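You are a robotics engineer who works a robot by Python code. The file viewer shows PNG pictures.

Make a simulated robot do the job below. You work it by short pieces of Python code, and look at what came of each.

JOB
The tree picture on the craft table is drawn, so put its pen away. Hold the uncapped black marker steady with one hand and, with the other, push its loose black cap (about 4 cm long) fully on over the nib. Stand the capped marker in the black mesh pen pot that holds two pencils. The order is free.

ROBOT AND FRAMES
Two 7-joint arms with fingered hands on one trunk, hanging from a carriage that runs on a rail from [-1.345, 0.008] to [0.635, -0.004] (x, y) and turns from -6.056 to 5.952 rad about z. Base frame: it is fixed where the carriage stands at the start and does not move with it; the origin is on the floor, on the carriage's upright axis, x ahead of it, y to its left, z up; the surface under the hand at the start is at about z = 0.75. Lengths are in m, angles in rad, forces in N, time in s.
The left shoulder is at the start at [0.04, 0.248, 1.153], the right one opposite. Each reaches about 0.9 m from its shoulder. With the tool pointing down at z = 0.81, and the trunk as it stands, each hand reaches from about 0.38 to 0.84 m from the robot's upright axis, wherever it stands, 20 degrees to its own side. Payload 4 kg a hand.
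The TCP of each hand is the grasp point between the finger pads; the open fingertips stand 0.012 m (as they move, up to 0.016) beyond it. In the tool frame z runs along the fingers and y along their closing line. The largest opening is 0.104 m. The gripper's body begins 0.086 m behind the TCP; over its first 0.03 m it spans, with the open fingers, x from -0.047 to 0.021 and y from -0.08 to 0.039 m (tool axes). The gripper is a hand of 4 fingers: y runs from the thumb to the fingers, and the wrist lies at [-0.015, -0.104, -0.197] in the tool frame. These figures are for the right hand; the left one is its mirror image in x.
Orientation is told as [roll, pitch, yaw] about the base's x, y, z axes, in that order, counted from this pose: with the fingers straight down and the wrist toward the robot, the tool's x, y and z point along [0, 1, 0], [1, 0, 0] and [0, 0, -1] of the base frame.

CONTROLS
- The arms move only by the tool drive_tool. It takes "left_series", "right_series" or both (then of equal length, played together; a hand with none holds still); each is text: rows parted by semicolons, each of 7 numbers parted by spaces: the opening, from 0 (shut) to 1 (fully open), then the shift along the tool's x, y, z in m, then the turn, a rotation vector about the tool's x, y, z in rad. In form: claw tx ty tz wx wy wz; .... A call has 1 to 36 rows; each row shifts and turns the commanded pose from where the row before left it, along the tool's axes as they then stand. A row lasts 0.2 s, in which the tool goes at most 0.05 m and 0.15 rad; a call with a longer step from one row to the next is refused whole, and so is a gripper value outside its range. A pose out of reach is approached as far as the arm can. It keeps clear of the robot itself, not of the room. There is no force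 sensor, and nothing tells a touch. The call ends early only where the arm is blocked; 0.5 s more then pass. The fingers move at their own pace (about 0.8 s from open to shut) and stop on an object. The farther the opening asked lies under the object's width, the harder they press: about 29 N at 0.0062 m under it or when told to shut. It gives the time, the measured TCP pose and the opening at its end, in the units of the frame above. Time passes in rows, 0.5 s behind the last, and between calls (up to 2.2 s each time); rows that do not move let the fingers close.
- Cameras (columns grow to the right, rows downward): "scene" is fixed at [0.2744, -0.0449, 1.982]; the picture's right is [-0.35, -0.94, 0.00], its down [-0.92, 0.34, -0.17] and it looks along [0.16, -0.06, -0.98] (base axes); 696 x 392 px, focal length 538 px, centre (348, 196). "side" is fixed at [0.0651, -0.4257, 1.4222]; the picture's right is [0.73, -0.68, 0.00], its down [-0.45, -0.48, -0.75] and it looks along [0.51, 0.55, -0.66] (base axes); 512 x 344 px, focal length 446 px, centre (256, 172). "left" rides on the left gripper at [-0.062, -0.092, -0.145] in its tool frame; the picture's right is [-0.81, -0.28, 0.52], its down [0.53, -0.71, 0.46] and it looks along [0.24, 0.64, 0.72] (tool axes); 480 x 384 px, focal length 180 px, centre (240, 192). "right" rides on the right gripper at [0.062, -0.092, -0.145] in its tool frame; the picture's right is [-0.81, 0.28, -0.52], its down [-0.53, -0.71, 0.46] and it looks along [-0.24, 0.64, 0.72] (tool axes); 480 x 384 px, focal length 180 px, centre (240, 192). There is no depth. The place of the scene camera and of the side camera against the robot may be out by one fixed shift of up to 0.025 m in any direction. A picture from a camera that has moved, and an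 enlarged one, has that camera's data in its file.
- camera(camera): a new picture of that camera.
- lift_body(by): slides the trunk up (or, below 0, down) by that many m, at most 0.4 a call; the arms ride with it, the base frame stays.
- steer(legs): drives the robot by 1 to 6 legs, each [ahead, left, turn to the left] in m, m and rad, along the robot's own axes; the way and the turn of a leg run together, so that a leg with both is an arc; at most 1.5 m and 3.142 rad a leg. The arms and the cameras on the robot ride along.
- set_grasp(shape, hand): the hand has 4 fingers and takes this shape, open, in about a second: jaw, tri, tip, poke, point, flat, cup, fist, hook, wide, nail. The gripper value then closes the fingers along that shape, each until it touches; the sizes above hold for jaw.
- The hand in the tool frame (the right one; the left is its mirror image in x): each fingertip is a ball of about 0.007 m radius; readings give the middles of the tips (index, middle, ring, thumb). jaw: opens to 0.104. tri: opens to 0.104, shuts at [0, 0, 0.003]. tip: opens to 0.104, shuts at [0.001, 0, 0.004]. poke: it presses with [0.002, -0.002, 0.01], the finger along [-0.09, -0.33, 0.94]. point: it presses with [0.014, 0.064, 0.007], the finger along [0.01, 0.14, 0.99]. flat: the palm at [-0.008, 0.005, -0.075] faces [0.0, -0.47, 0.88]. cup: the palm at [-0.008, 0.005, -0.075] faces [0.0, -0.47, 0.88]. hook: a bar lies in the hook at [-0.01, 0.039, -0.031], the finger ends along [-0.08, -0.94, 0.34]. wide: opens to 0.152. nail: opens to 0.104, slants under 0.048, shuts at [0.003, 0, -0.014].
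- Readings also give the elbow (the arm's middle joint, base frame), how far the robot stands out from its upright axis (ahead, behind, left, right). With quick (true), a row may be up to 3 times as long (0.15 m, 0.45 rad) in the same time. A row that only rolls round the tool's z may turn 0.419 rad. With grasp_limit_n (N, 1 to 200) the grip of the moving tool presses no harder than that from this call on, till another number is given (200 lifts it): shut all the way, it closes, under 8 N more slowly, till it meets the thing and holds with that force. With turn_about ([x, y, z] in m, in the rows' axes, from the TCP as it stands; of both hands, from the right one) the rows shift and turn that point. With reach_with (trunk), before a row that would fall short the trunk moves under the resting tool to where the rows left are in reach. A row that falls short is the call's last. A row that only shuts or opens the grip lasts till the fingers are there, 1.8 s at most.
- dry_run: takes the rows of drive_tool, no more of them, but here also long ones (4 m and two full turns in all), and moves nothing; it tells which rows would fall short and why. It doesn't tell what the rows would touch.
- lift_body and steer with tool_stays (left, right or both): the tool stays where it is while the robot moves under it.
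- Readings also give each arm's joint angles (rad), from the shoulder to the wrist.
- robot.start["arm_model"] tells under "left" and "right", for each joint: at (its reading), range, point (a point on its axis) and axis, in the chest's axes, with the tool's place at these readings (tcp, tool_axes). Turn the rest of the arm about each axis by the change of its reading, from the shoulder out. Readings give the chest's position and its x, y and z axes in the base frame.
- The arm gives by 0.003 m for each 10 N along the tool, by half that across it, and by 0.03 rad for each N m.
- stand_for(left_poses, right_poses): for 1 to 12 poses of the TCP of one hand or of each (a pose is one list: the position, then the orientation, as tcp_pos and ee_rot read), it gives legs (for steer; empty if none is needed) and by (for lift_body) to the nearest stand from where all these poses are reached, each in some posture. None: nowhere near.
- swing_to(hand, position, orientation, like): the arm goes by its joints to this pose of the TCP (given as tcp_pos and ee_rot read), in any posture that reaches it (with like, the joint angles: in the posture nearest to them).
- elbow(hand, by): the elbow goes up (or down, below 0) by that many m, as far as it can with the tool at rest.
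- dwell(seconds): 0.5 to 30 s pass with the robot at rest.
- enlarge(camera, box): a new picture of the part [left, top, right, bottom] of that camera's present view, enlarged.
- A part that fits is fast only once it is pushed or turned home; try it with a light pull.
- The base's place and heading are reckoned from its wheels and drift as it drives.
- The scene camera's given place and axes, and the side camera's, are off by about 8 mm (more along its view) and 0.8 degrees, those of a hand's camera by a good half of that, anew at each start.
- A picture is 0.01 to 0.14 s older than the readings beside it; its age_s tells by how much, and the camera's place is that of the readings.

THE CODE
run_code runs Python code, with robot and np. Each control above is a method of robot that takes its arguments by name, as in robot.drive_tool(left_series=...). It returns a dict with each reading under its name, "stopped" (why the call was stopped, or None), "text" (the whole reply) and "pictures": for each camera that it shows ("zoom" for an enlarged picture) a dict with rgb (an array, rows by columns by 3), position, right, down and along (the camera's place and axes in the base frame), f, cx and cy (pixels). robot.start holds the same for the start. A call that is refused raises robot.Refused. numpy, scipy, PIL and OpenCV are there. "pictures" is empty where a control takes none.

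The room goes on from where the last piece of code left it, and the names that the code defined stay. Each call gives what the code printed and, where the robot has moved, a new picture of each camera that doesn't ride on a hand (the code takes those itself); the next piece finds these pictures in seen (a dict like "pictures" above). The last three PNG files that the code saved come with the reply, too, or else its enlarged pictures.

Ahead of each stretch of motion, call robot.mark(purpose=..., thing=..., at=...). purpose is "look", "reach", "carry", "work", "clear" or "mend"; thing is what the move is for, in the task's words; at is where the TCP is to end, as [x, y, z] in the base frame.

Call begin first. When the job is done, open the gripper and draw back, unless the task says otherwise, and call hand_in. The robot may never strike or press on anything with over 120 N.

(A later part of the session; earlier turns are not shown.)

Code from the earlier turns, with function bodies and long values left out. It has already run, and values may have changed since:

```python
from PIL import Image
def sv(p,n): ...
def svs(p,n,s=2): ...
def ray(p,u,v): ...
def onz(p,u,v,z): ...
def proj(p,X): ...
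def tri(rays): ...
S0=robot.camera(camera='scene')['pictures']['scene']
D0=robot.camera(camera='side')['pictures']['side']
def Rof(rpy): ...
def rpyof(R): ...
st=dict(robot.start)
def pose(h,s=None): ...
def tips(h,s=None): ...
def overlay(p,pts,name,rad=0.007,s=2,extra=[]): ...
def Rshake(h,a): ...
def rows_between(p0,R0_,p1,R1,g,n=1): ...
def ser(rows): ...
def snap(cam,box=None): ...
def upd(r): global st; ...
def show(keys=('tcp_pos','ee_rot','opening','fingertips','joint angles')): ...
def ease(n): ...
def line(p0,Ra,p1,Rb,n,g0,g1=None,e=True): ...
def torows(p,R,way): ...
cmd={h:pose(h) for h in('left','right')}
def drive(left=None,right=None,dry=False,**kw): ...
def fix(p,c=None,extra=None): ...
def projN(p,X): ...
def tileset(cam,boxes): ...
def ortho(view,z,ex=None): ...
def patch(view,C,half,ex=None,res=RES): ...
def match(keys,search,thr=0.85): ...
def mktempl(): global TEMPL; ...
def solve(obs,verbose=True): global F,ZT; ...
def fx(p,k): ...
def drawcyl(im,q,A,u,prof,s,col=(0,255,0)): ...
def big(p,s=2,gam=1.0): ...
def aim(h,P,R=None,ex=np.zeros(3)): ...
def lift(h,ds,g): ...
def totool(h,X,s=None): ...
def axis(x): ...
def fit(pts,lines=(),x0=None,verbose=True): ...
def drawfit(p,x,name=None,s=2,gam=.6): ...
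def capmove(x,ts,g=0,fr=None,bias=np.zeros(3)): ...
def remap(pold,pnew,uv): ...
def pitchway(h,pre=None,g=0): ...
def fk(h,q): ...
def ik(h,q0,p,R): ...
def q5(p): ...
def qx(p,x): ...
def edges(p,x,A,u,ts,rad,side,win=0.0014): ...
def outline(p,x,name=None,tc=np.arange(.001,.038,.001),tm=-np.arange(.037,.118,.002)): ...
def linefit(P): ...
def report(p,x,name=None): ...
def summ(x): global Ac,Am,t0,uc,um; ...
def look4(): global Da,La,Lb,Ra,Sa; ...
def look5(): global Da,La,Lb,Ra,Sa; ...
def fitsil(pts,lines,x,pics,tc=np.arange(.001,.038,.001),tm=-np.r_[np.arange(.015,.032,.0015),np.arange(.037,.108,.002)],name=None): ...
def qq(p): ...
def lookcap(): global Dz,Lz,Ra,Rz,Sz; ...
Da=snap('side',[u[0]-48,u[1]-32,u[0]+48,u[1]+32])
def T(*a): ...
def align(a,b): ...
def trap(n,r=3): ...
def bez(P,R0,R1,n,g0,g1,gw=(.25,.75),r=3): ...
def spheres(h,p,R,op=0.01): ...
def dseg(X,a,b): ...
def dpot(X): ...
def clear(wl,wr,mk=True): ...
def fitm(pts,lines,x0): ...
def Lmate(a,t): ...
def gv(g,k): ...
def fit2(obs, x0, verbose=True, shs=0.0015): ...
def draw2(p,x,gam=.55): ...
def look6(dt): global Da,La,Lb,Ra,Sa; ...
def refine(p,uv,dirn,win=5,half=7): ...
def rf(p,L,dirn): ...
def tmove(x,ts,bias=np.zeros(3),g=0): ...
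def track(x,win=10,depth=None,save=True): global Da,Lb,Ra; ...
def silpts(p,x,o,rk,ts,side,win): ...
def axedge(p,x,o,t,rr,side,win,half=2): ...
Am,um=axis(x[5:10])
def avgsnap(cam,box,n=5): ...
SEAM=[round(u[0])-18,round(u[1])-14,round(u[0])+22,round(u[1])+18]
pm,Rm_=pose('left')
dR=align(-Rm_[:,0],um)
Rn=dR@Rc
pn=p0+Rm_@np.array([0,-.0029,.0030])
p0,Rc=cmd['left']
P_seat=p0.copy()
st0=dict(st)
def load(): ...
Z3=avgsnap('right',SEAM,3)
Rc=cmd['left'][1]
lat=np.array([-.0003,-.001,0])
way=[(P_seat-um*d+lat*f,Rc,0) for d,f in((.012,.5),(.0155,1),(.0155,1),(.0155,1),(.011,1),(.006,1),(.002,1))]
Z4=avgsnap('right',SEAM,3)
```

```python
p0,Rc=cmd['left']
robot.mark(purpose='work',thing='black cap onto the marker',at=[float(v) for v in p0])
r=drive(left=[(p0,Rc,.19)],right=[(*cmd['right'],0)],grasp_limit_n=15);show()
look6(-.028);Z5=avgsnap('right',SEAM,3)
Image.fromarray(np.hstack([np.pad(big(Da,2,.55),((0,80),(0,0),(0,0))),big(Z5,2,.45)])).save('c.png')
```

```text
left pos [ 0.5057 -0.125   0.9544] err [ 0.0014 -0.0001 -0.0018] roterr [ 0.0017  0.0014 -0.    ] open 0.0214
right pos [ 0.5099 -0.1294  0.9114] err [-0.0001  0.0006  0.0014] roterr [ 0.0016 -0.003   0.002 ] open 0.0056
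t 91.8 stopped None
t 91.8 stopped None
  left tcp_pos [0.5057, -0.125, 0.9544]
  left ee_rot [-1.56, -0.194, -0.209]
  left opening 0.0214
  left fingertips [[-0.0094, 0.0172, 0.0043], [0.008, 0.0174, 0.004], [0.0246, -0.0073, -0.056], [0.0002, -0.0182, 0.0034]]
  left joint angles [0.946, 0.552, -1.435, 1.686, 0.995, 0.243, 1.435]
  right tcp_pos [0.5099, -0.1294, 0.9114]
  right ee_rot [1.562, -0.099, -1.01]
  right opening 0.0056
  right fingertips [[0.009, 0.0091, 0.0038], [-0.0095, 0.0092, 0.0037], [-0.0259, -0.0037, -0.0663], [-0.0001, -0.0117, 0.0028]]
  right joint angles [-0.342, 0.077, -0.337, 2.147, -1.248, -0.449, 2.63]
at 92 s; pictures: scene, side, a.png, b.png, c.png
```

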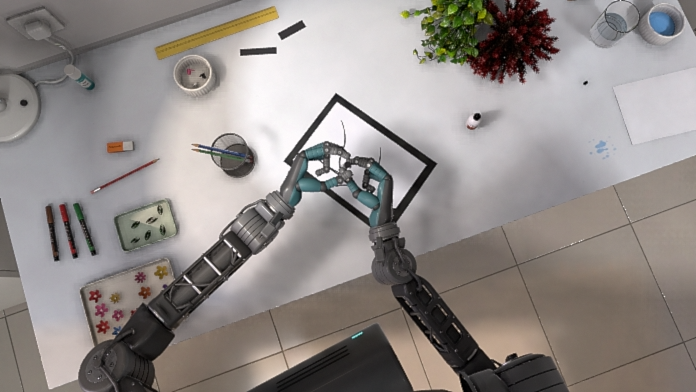

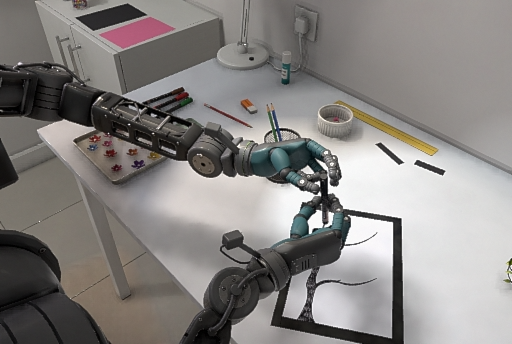

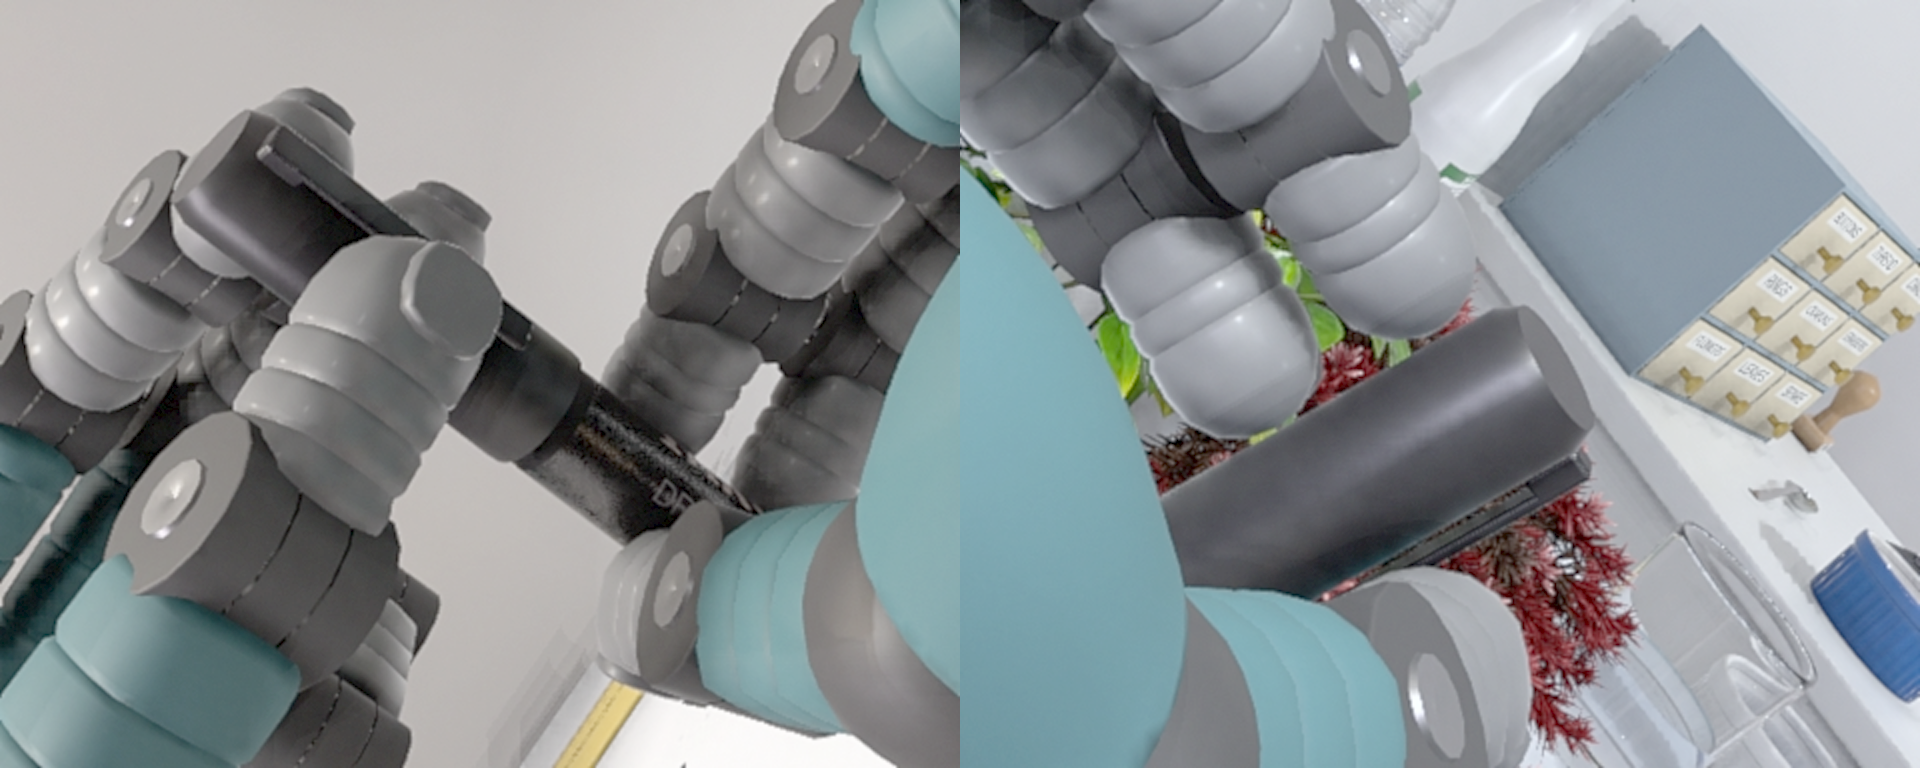

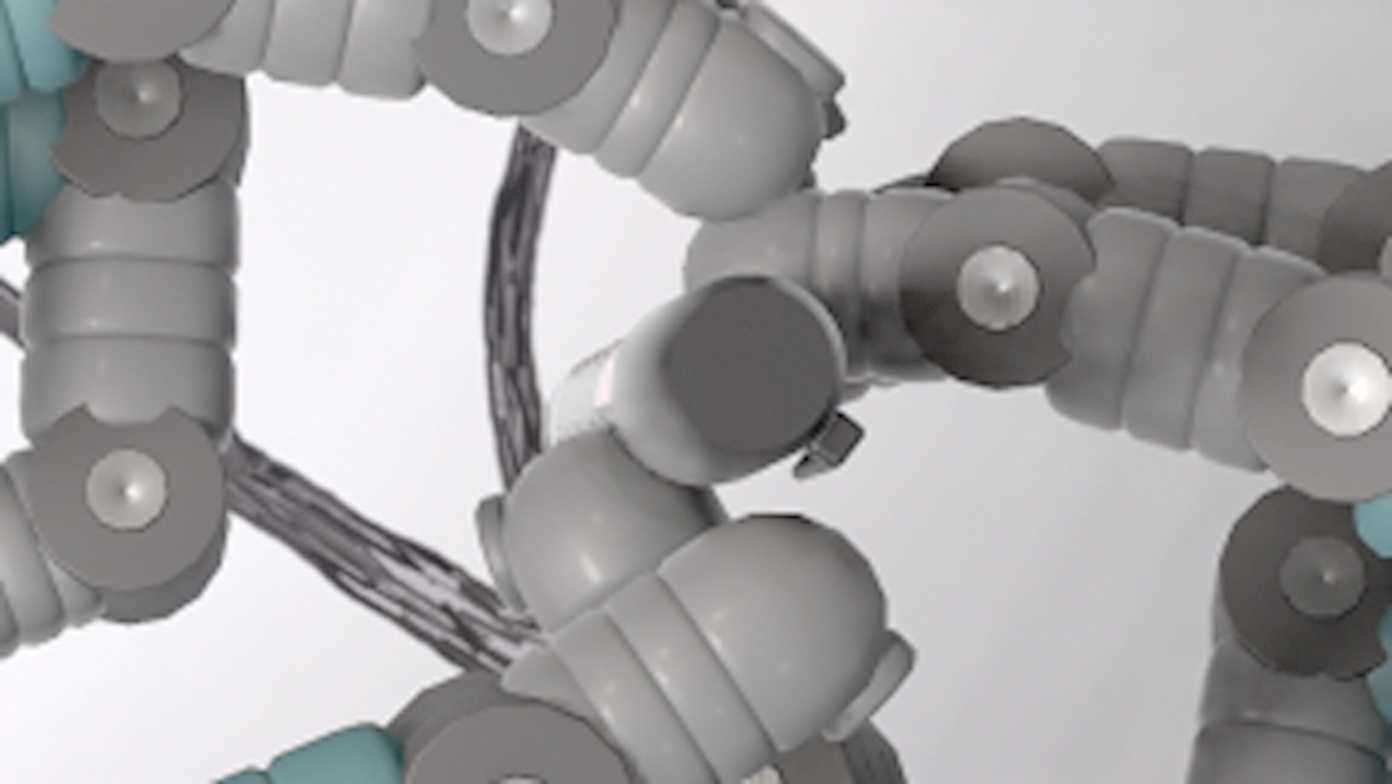

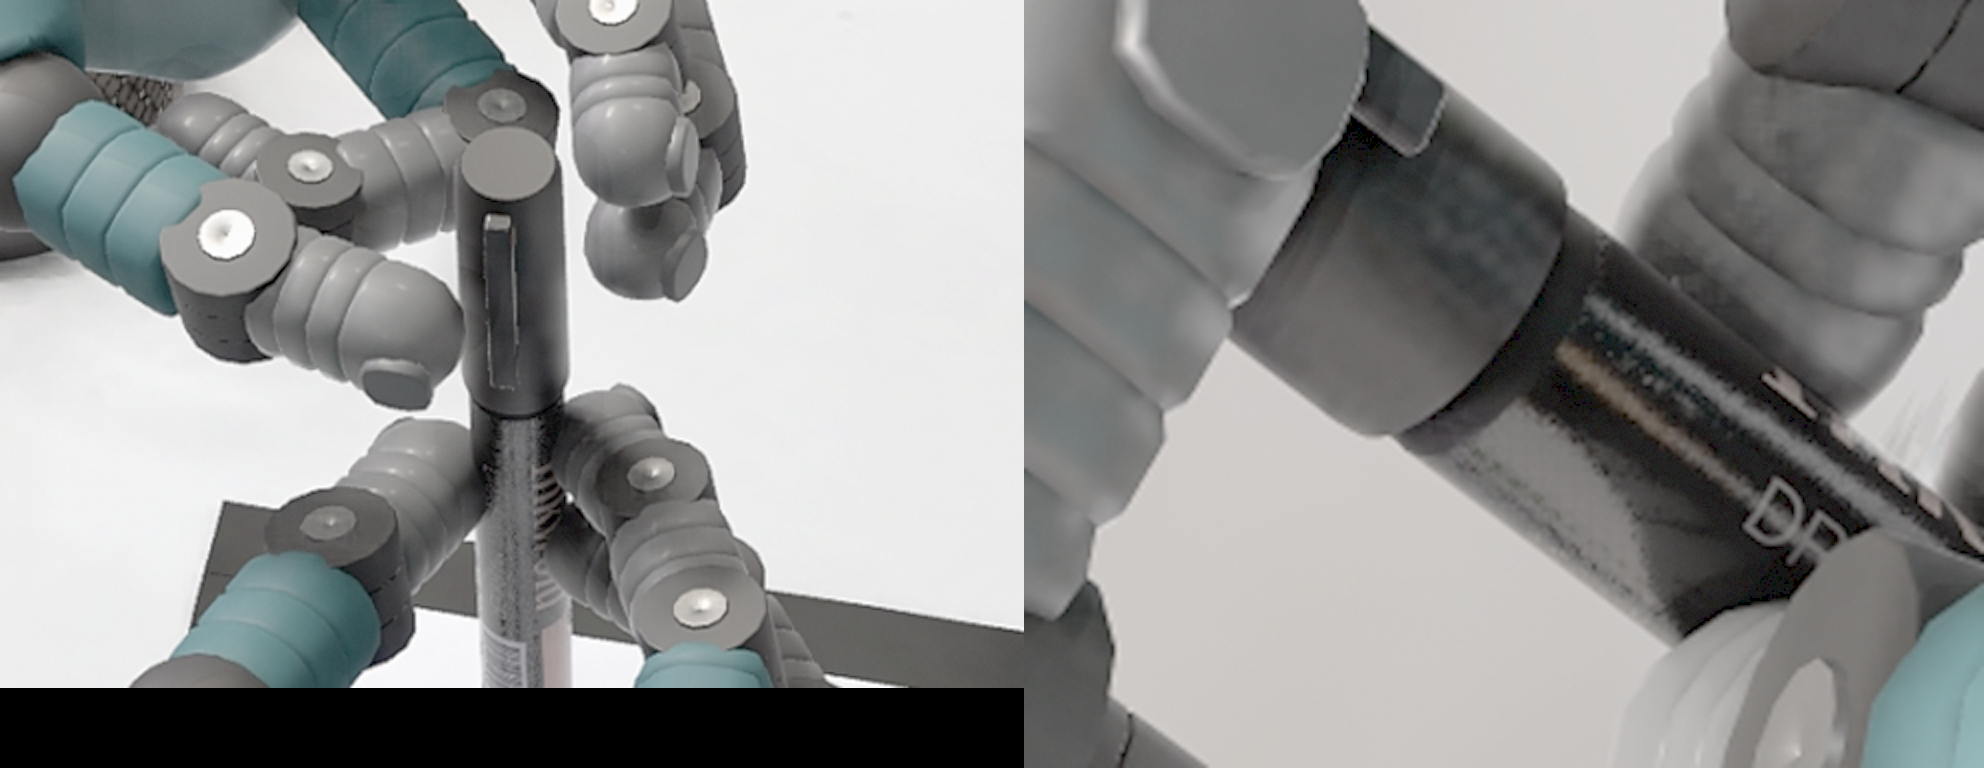

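```python
p0,Rc=cmd['left'];pa=p0+pose('left')[1]@np.array([0,0,-.0012])
way=[(pa,Rc,.15),(pa,Rc,0),(pa,Rc,0),(pa+um*.002,Rc,0),(pa+um*.004,Rc,0)]
robot.mark(purpose='work',thing='black cap, light pull',at=[float(v) for v in way[-1][0]])
r=drive(left=way,grasp_limit_n=1.5);show()
look6(-.028);Z6=avgsnap('right',SEAM,3)
Image.fromarray(np.hstack([np.pad(big(Da,2,.55),((0,80),(0,0),(0,0))),big(Z6,2,.45)])).save('c.png')
```

```text
left pos [ 0.5054 -0.1225  0.9558] err [ 0.0016  0.0011 -0.0043] roterr [0.0048 0.0017 0.0006] open 0.011
t 93.7 stopped None
t 93.7 stopped None
  left tcp_pos [0.5054, -0.1225, 0.9558]
  left ee_rot [-1.557, -0.193, -0.209]
  left opening 0.011
  left fingertips [[-0.0082, 0.012, 0.0036], [0.0092, 0.0117, 0.0048], [0.0242, -0.0073, -0.0582], [0.0006, -0.0143, 0.0024]]
  left joint angles [0.946, 0.557, -1.431, 1.695, 0.997, 0.237, 1.433]
  right tcp_pos [0.5098, -0.1294, 0.9119]
  right ee_rot [1.564, -0.101, -1.01]
  right opening 0.0055
  right fingertips [[0.009, 0.0091, 0.0038], [-0.0095, 0.0092, 0.0037], [-0.0259, -0.0037, -0.0663], [-0.0001, -0.0117, 0.0028]]
  right joint angles [-0.342, 0.077, -0.337, 2.149, -1.248, -0.449, 2.63]
at 94 s; pictures: scene, side, a.png, b.png, c.png
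```

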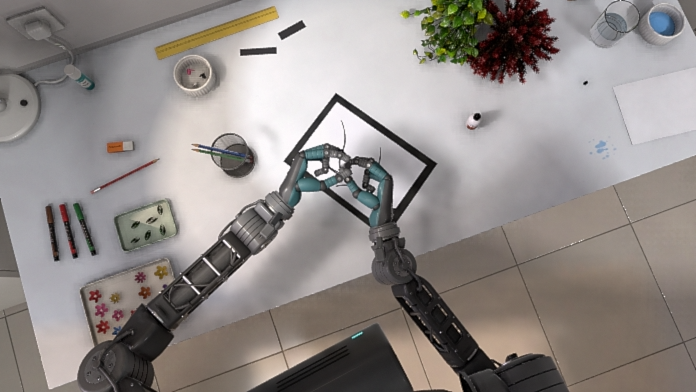

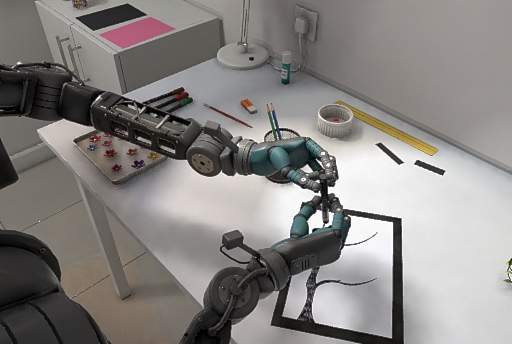

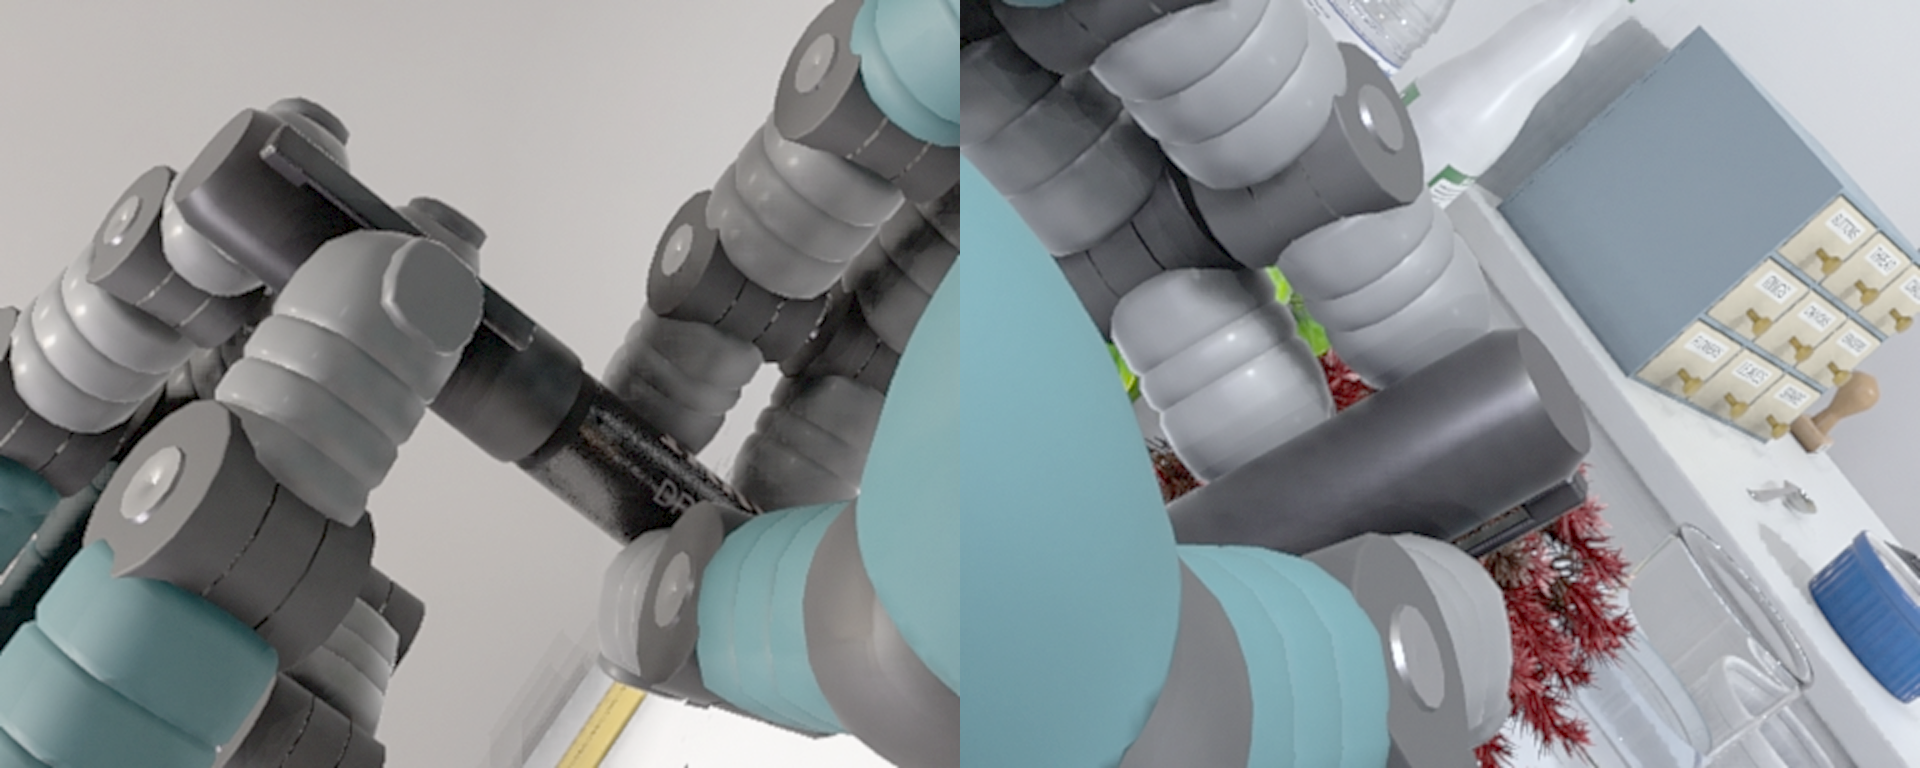

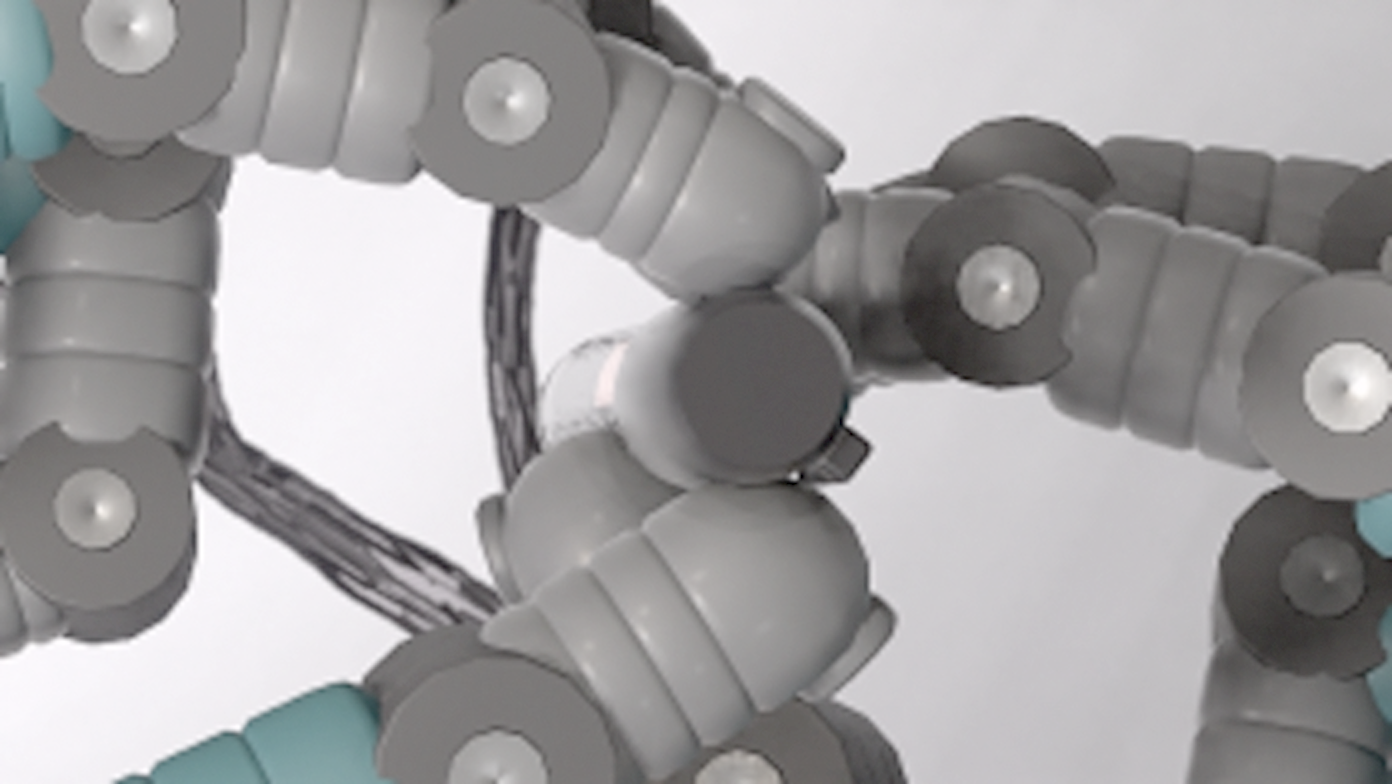

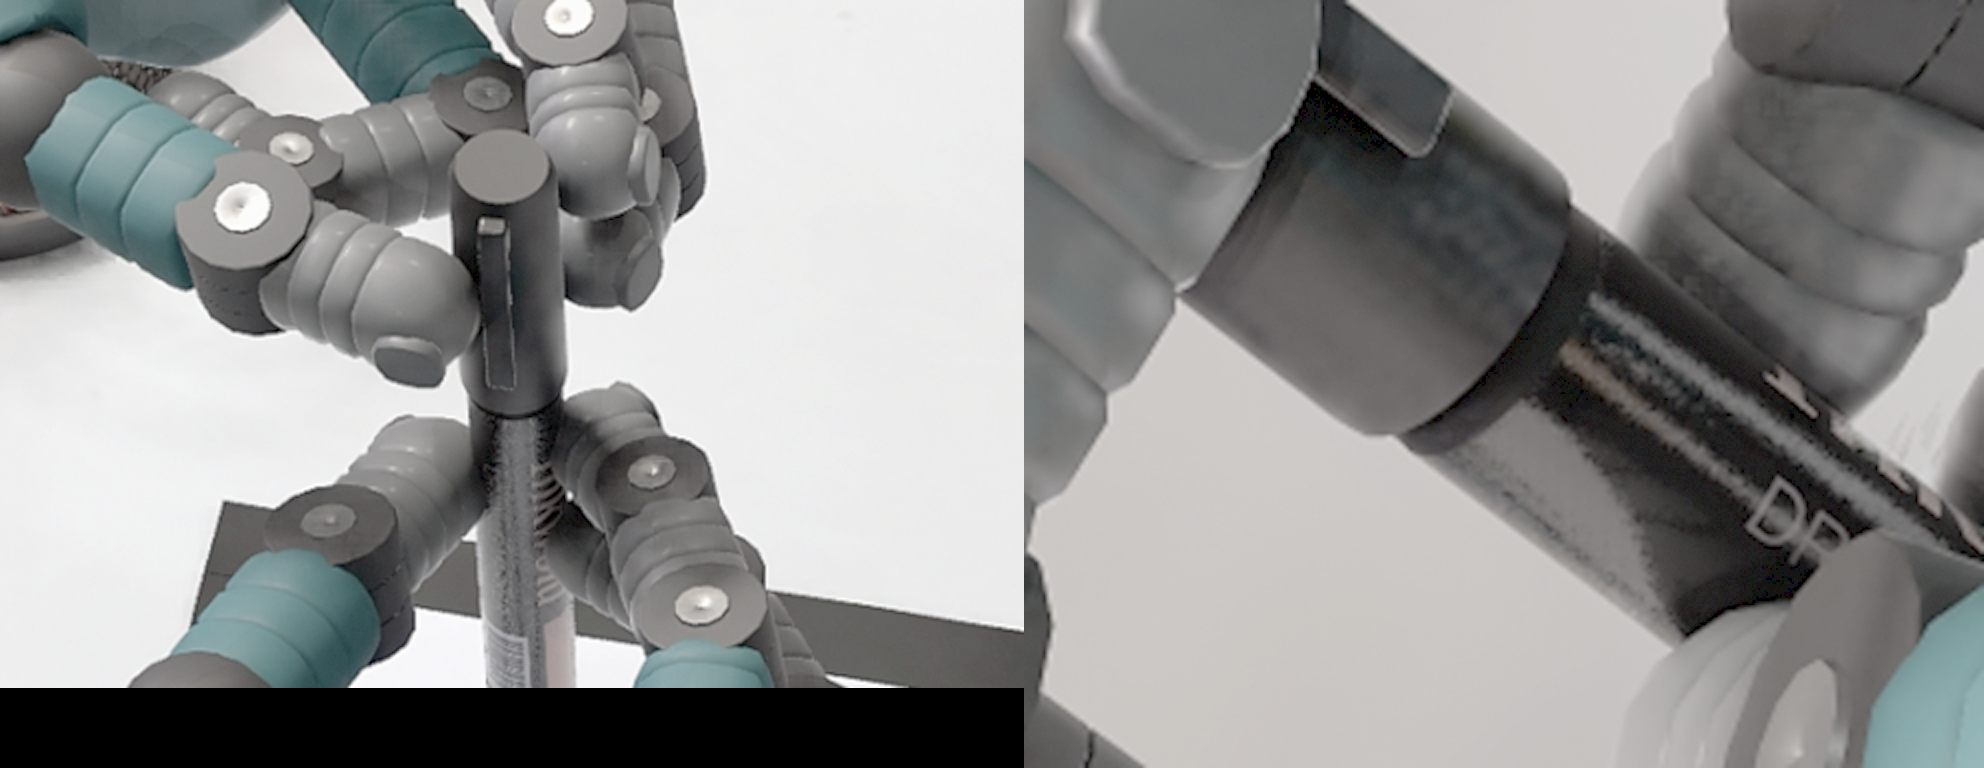

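```python
p0,Rc=cmd['left']
way=[(p0+um*.002,Rc,0),(p0+um*.004,Rc,0)]
robot.mark(purpose='work',thing='black cap, light pull',at=[float(v) for v in way[-1][0]])
r=drive(left=way);show()
look6(-.028);Z7=avgsnap('right',SEAM,3)
Image.fromarray(np.hstack([np.pad(big(Da,2,.55),((0,80),(0,0),(0,0))),big(Z7,2,.45)])).save('c.png')
```

```text
left pos [ 0.5036 -0.1233  0.9617] err [ 0.0006  0.0002 -0.0023] roterr [0.0048 0.0017 0.0006] open 0.0097
t 94.6 stopped None
t 94.6 stopped None
  left tcp_pos [0.5036, -0.1233, 0.9617]
  left ee_rot [-1.557, -0.193, -0.209]
  left opening 0.0097
  left fingertips [[-0.0082, 0.012, 0.0036], [0.0085, 0.0102, 0.0047], [0.0242, -0.0073, -0.0582], [0.0005, -0.0135, 0.0028]]
  left joint angles [0.942, 0.562, -1.419, 1.709, 1.002, 0.223, 1.429]
  right tcp_pos [0.5098, -0.1295, 0.9115]
  right ee_rot [1.562, -0.099, -1.01]
  right opening 0.0055
  right fingertips [[0.009, 0.0091, 0.0038], [-0.0095, 0.0092, 0.0037], [-0.0259, -0.0037, -0.0663], [-0.0001, -0.0117, 0.0028]]
  right joint angles [-0.342, 0.077, -0.337, 2.149, -1.248, -0.449, 2.632]
at 95 s; pictures: scene, side, a.png, b.png, c.png
```

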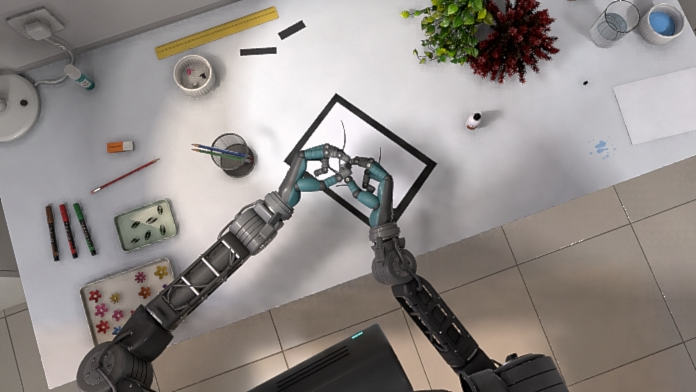

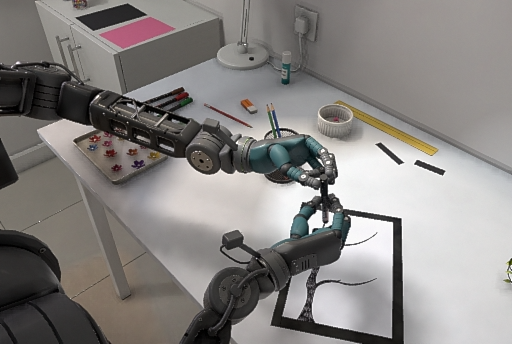

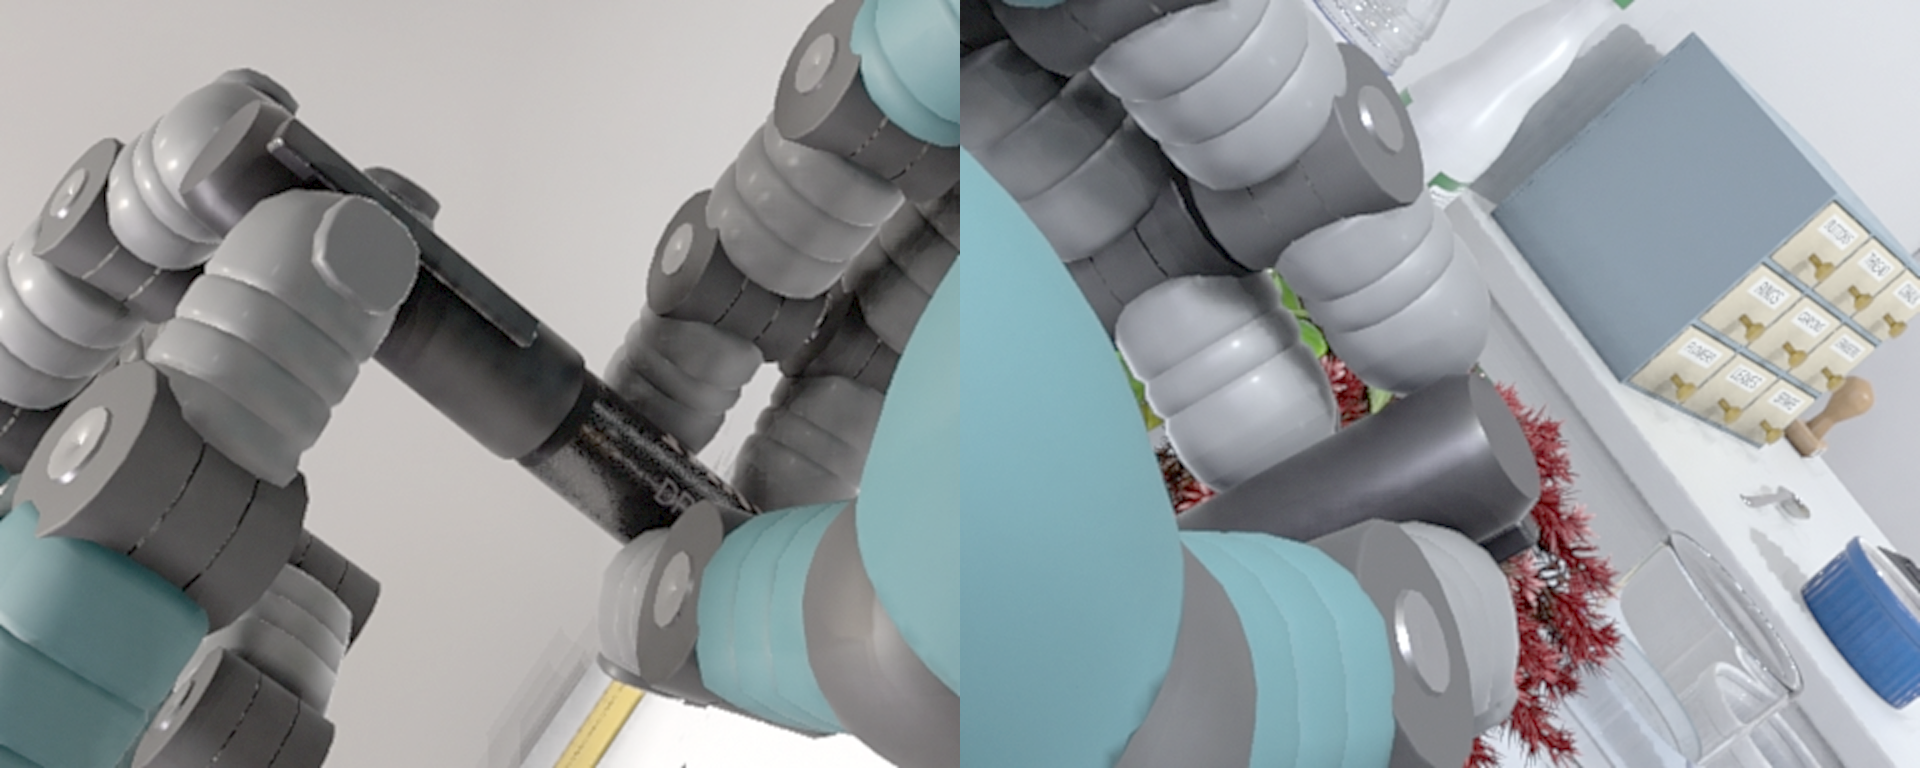

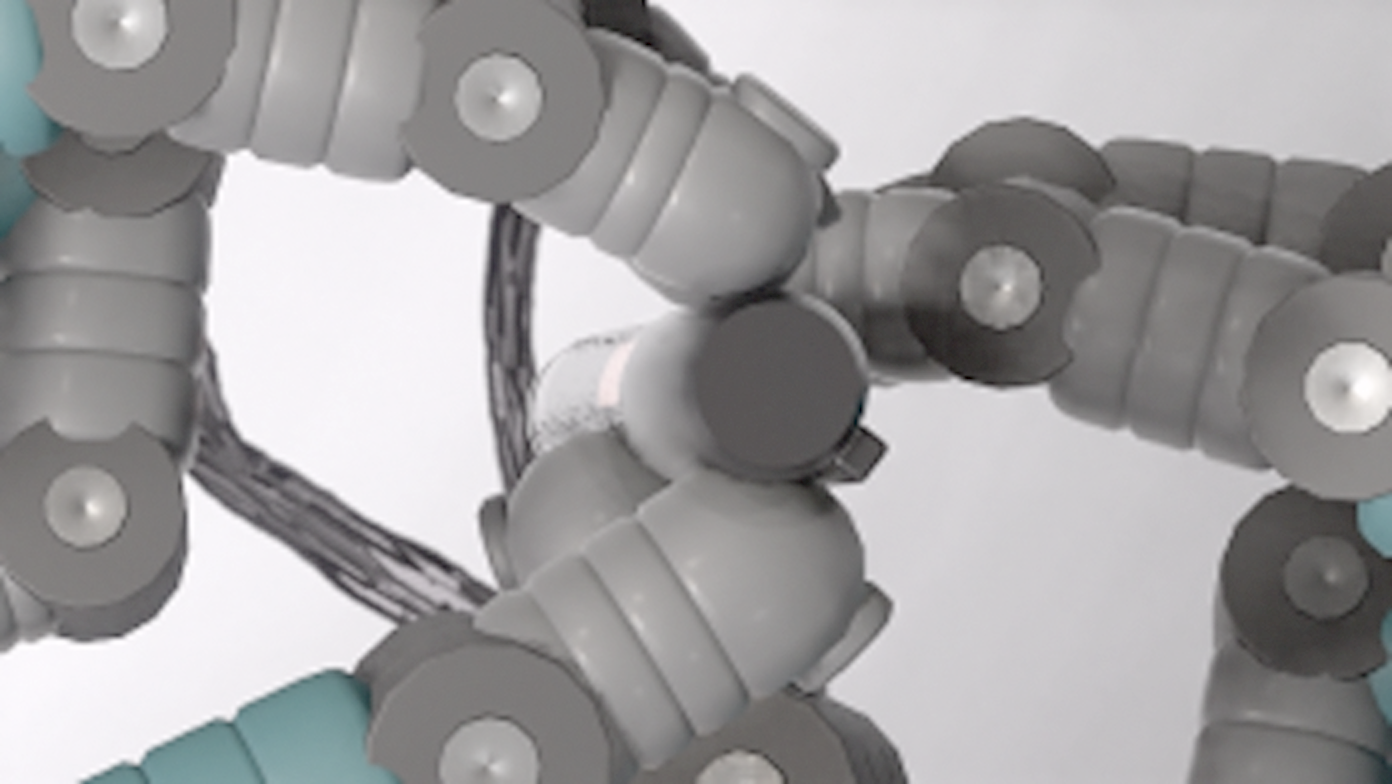

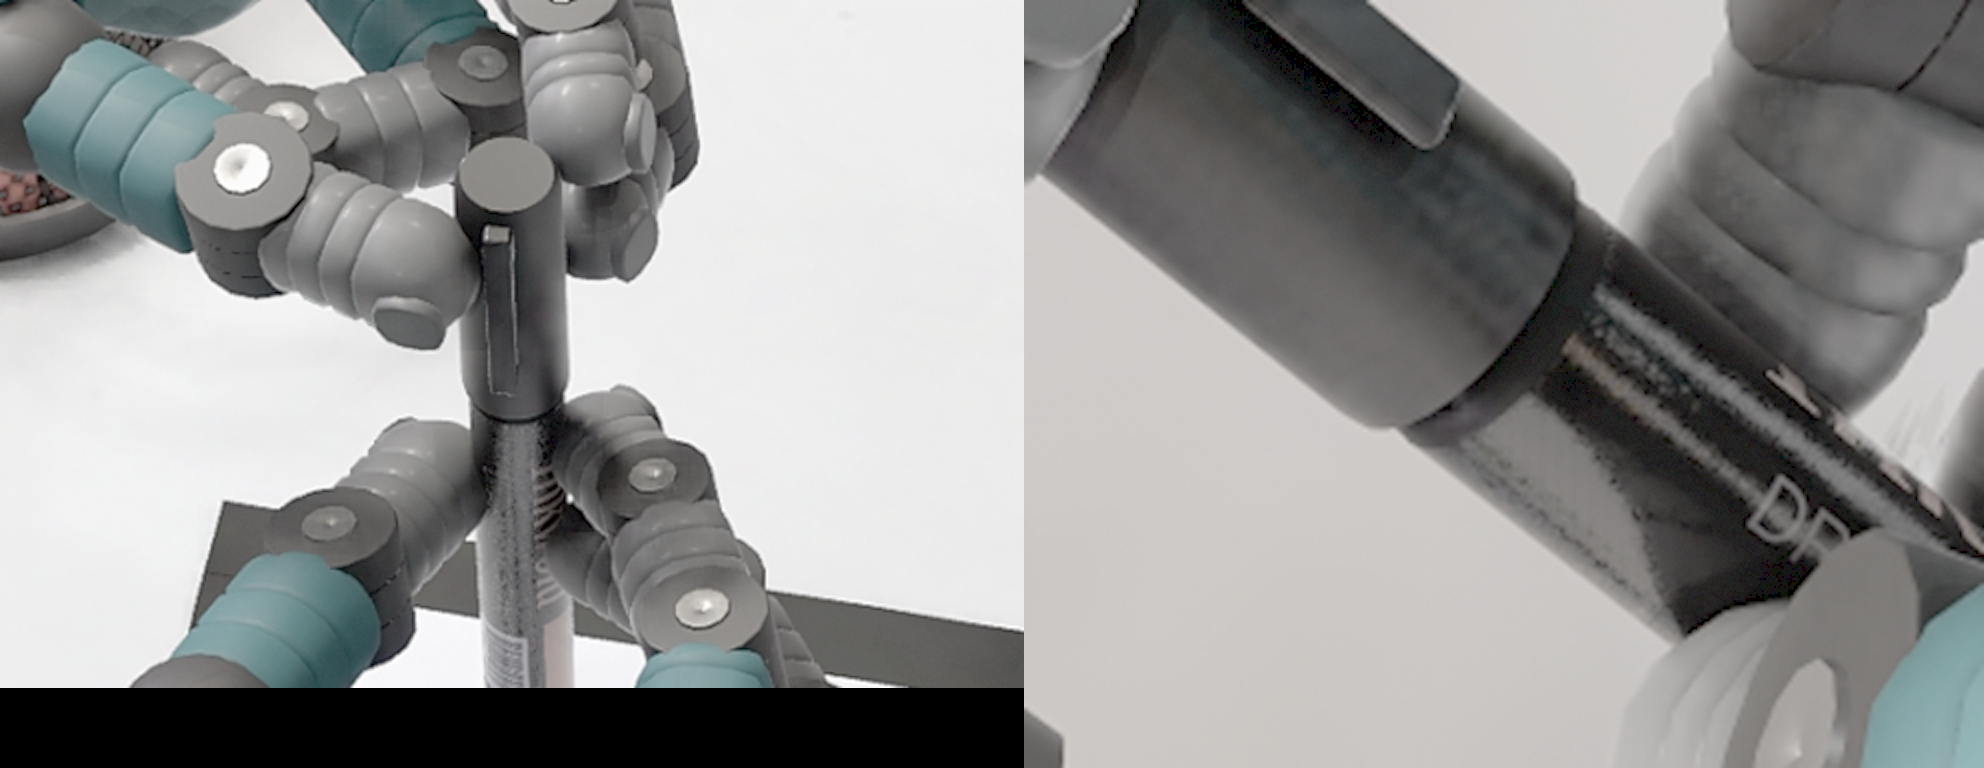

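```python
p0,Rc=cmd['left'];Rm_=pose('left')[1];pn=p0-um*.0065+Rm_@np.array([0,0,.0012])
way=[(p0,Rc,.19),((p0+pn)/2,Rc,.19),(pn,Rc,.19)]
robot.mark(purpose='reach',thing='capped marker',at=[float(v) for v in pn])
r=drive(left=way);show()
look6(-.028)
u=proj(fix(S0),[.645,.105,.82]);Sp=avgsnap('scene',[u[0]-48,u[1]-27,u[0]+48,u[1]+27],3);u=proj(fix(D0),[.645,.105,.82]);Dp=avgsnap('side',[u[0]-54,u[1]-40,u[0]+54,u[1]+32],3)
Image.fromarray(np.hstack([big(Sp,2,.7),np.pad(big(Dp,2,.7),((0,96),(0,0),(0,0)))])).save('c.png')
```

```text
left pos [ 0.5055 -0.1249  0.9562] err [ 0.0015 -0.     -0.0014] roterr [ 0.0027  0.0012 -0.0018] open 0.0191
t 96.1 stopped None
t 96.1 stopped None
  left tcp_pos [0.5055, -0.1249, 0.9562]
  left ee_rot [-1.559, -0.194, -0.211]
  left opening 0.0191
  left fingertips [[-0.0076, 0.0162, 0.0043], [0.0085, 0.0175, 0.0039], [0.0254, -0.0068, -0.0561], [0.0, -0.0175, 0.0028]]
  left joint angles [0.942, 0.553, -1.429, 1.693, 0.997, 0.239, 1.433]
  right tcp_pos [0.5099, -0.1293, 0.9114]
  right ee_rot [1.562, -0.099, -1.01]
  right opening 0.006
  right fingertips [[0.009, 0.0091, 0.0038], [-0.0088, 0.0088, 0.004], [-0.0259, -0.0037, -0.0663], [-0.0001, -0.0117, 0.0028]]
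  right joint angles [-0.342, 0.077, -0.337, 2.147, -1.248, -0.449, 2.63]
at 96 s; pictures: scene, side, a.png, b.png
```

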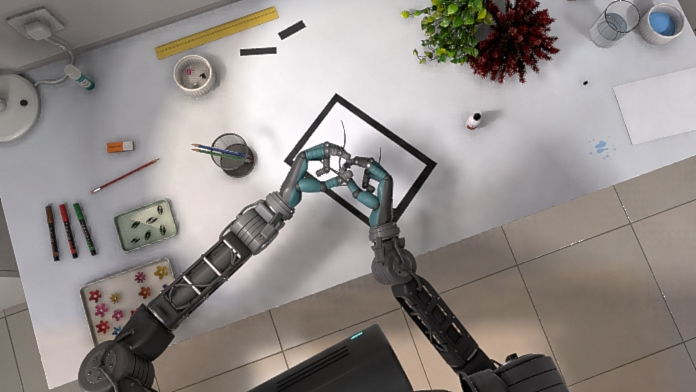

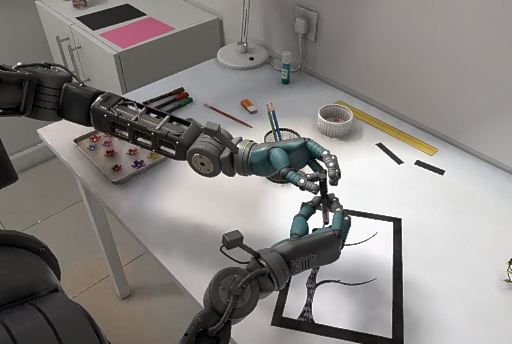

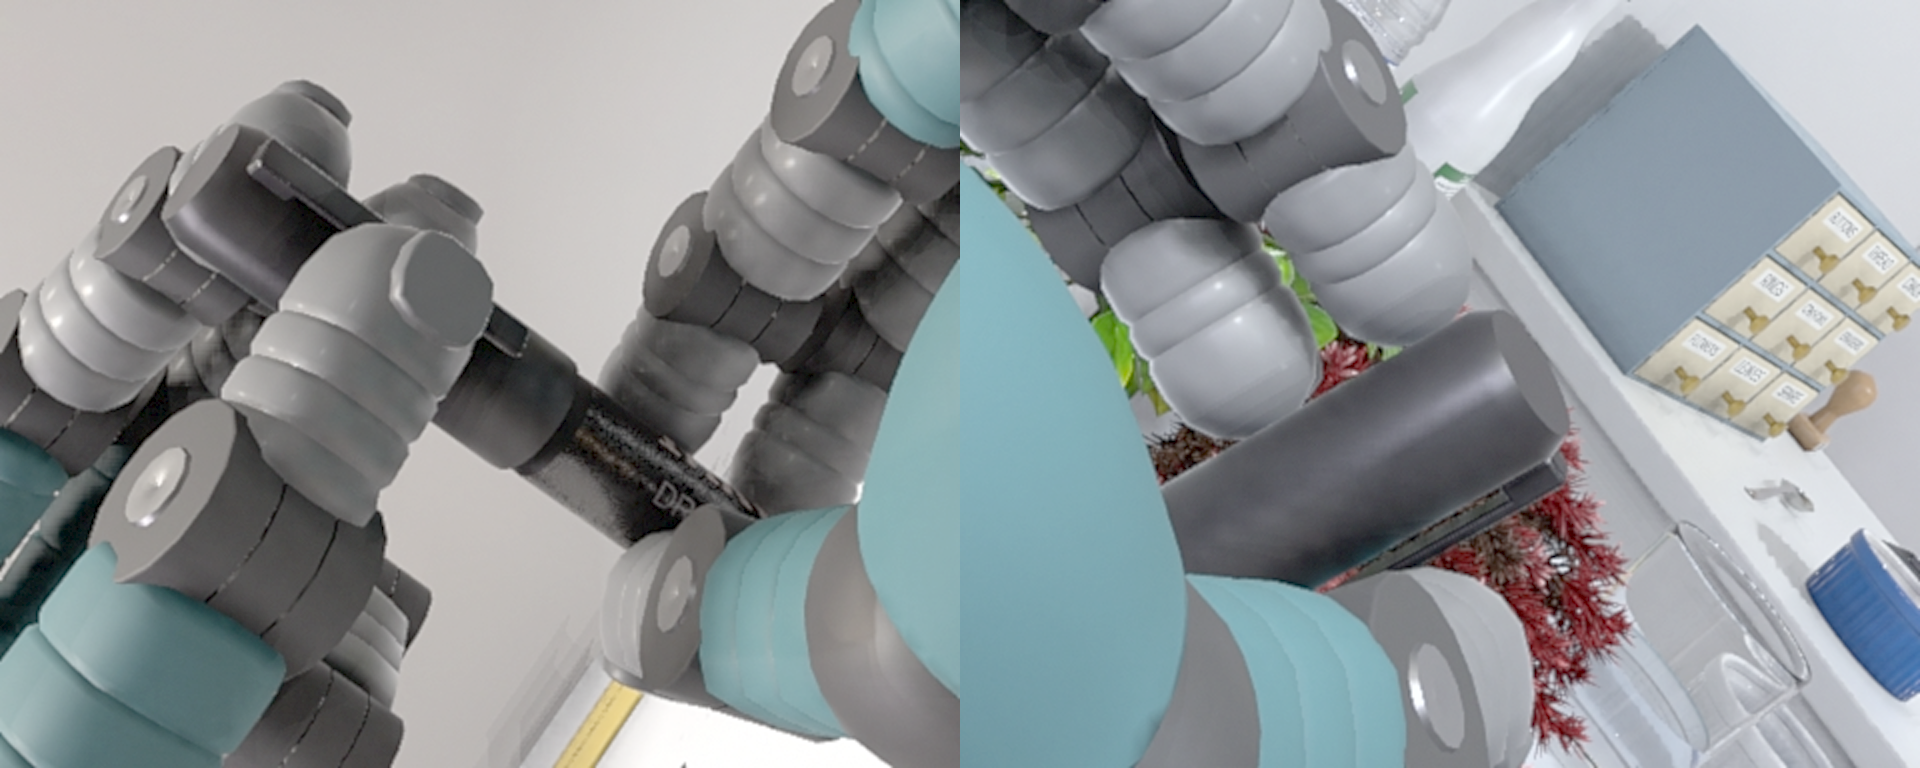

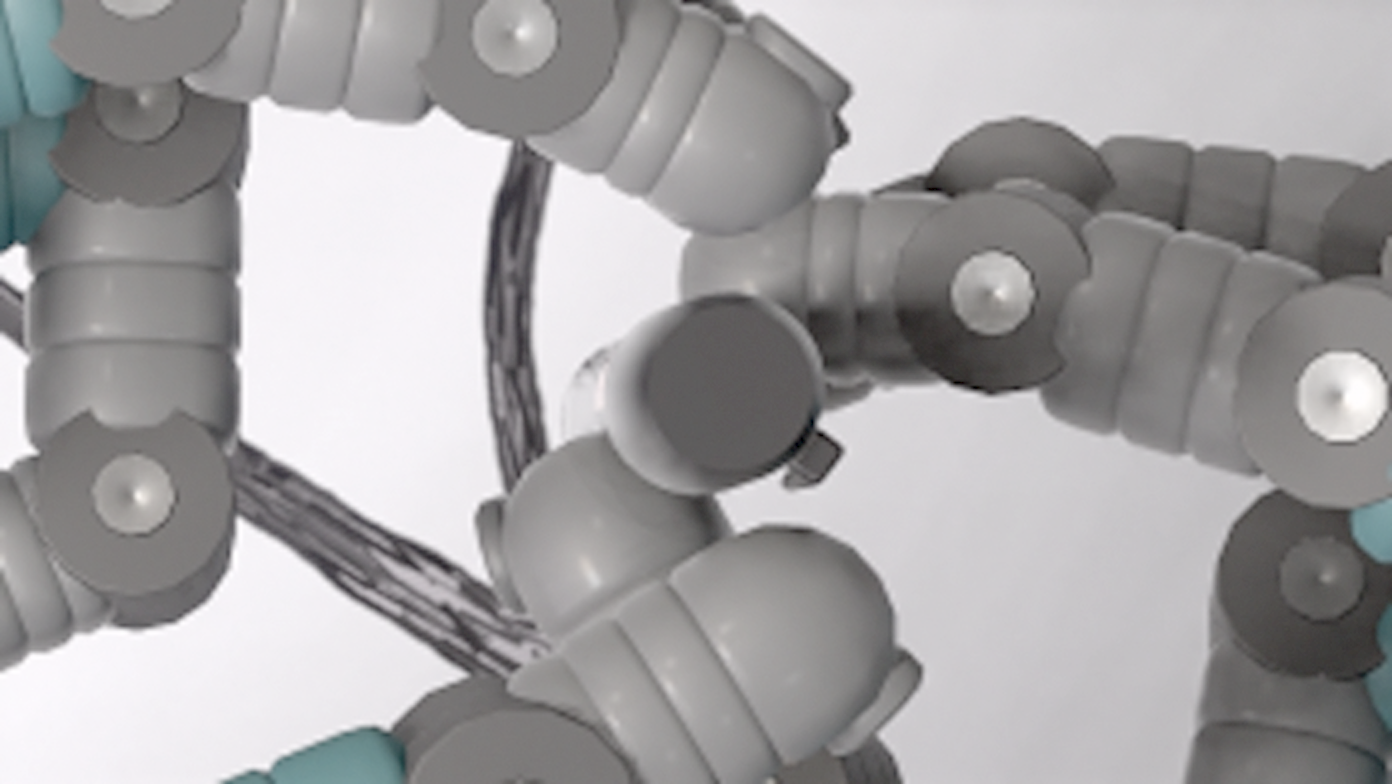

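```python
p0,Rc=cmd['left'];Rm_=pose('left')[1];pn=p0+Rm_@np.array([0,0,-.0013])
way=[(pn,Rc,.17),(pn,Rc,0),(pn,Rc,0)]
robot.mark(purpose='reach',thing='capped marker',at=[float(v) for v in pn])
r=drive(left=way,grasp_limit_n=8);show()
look6(-.028);Z8=avgsnap('right',SEAM,3)
Image.fromarray(np.hstack([np.pad(big(Da,2,.55),((0,80),(0,0),(0,0))),big(Z8,2,.45)])).save('c.png')
```

```text
left pos [ 0.5049 -0.1228  0.9565] err [ 0.0006  0.0008 -0.0011] roterr [ 0.0023 -0.0008  0.0002] open 0.0099
t 97.4 stopped None
t 97.4 stopped None
  left tcp_pos [0.5049, -0.1228, 0.9565]
  left ee_rot [-1.559, -0.196, -0.209]
  left opening 0.0099
  left fingertips [[-0.0078, 0.0112, 0.0044], [0.0094, 0.0112, 0.0041], [0.0248, -0.0069, -0.0582], [-0.0009, -0.0122, 0.0027]]
  left joint angles [0.946, 0.557, -1.433, 1.693, 0.995, 0.241, 1.436]
  right tcp_pos [0.5099, -0.1293, 0.9113]
  right ee_rot [1.562, -0.099, -1.01]
  right opening 0.006
  right fingertips [[0.009, 0.0091, 0.0038], [-0.0088, 0.0088, 0.004], [-0.0259, -0.0037, -0.0663], [-0.0001, -0.0117, 0.0028]]
  right joint angles [-0.342, 0.077, -0.337, 2.147, -1.248, -0.449, 2.63]
at 97 s; pictures: scene, side, a.png, b.png, c.png
```

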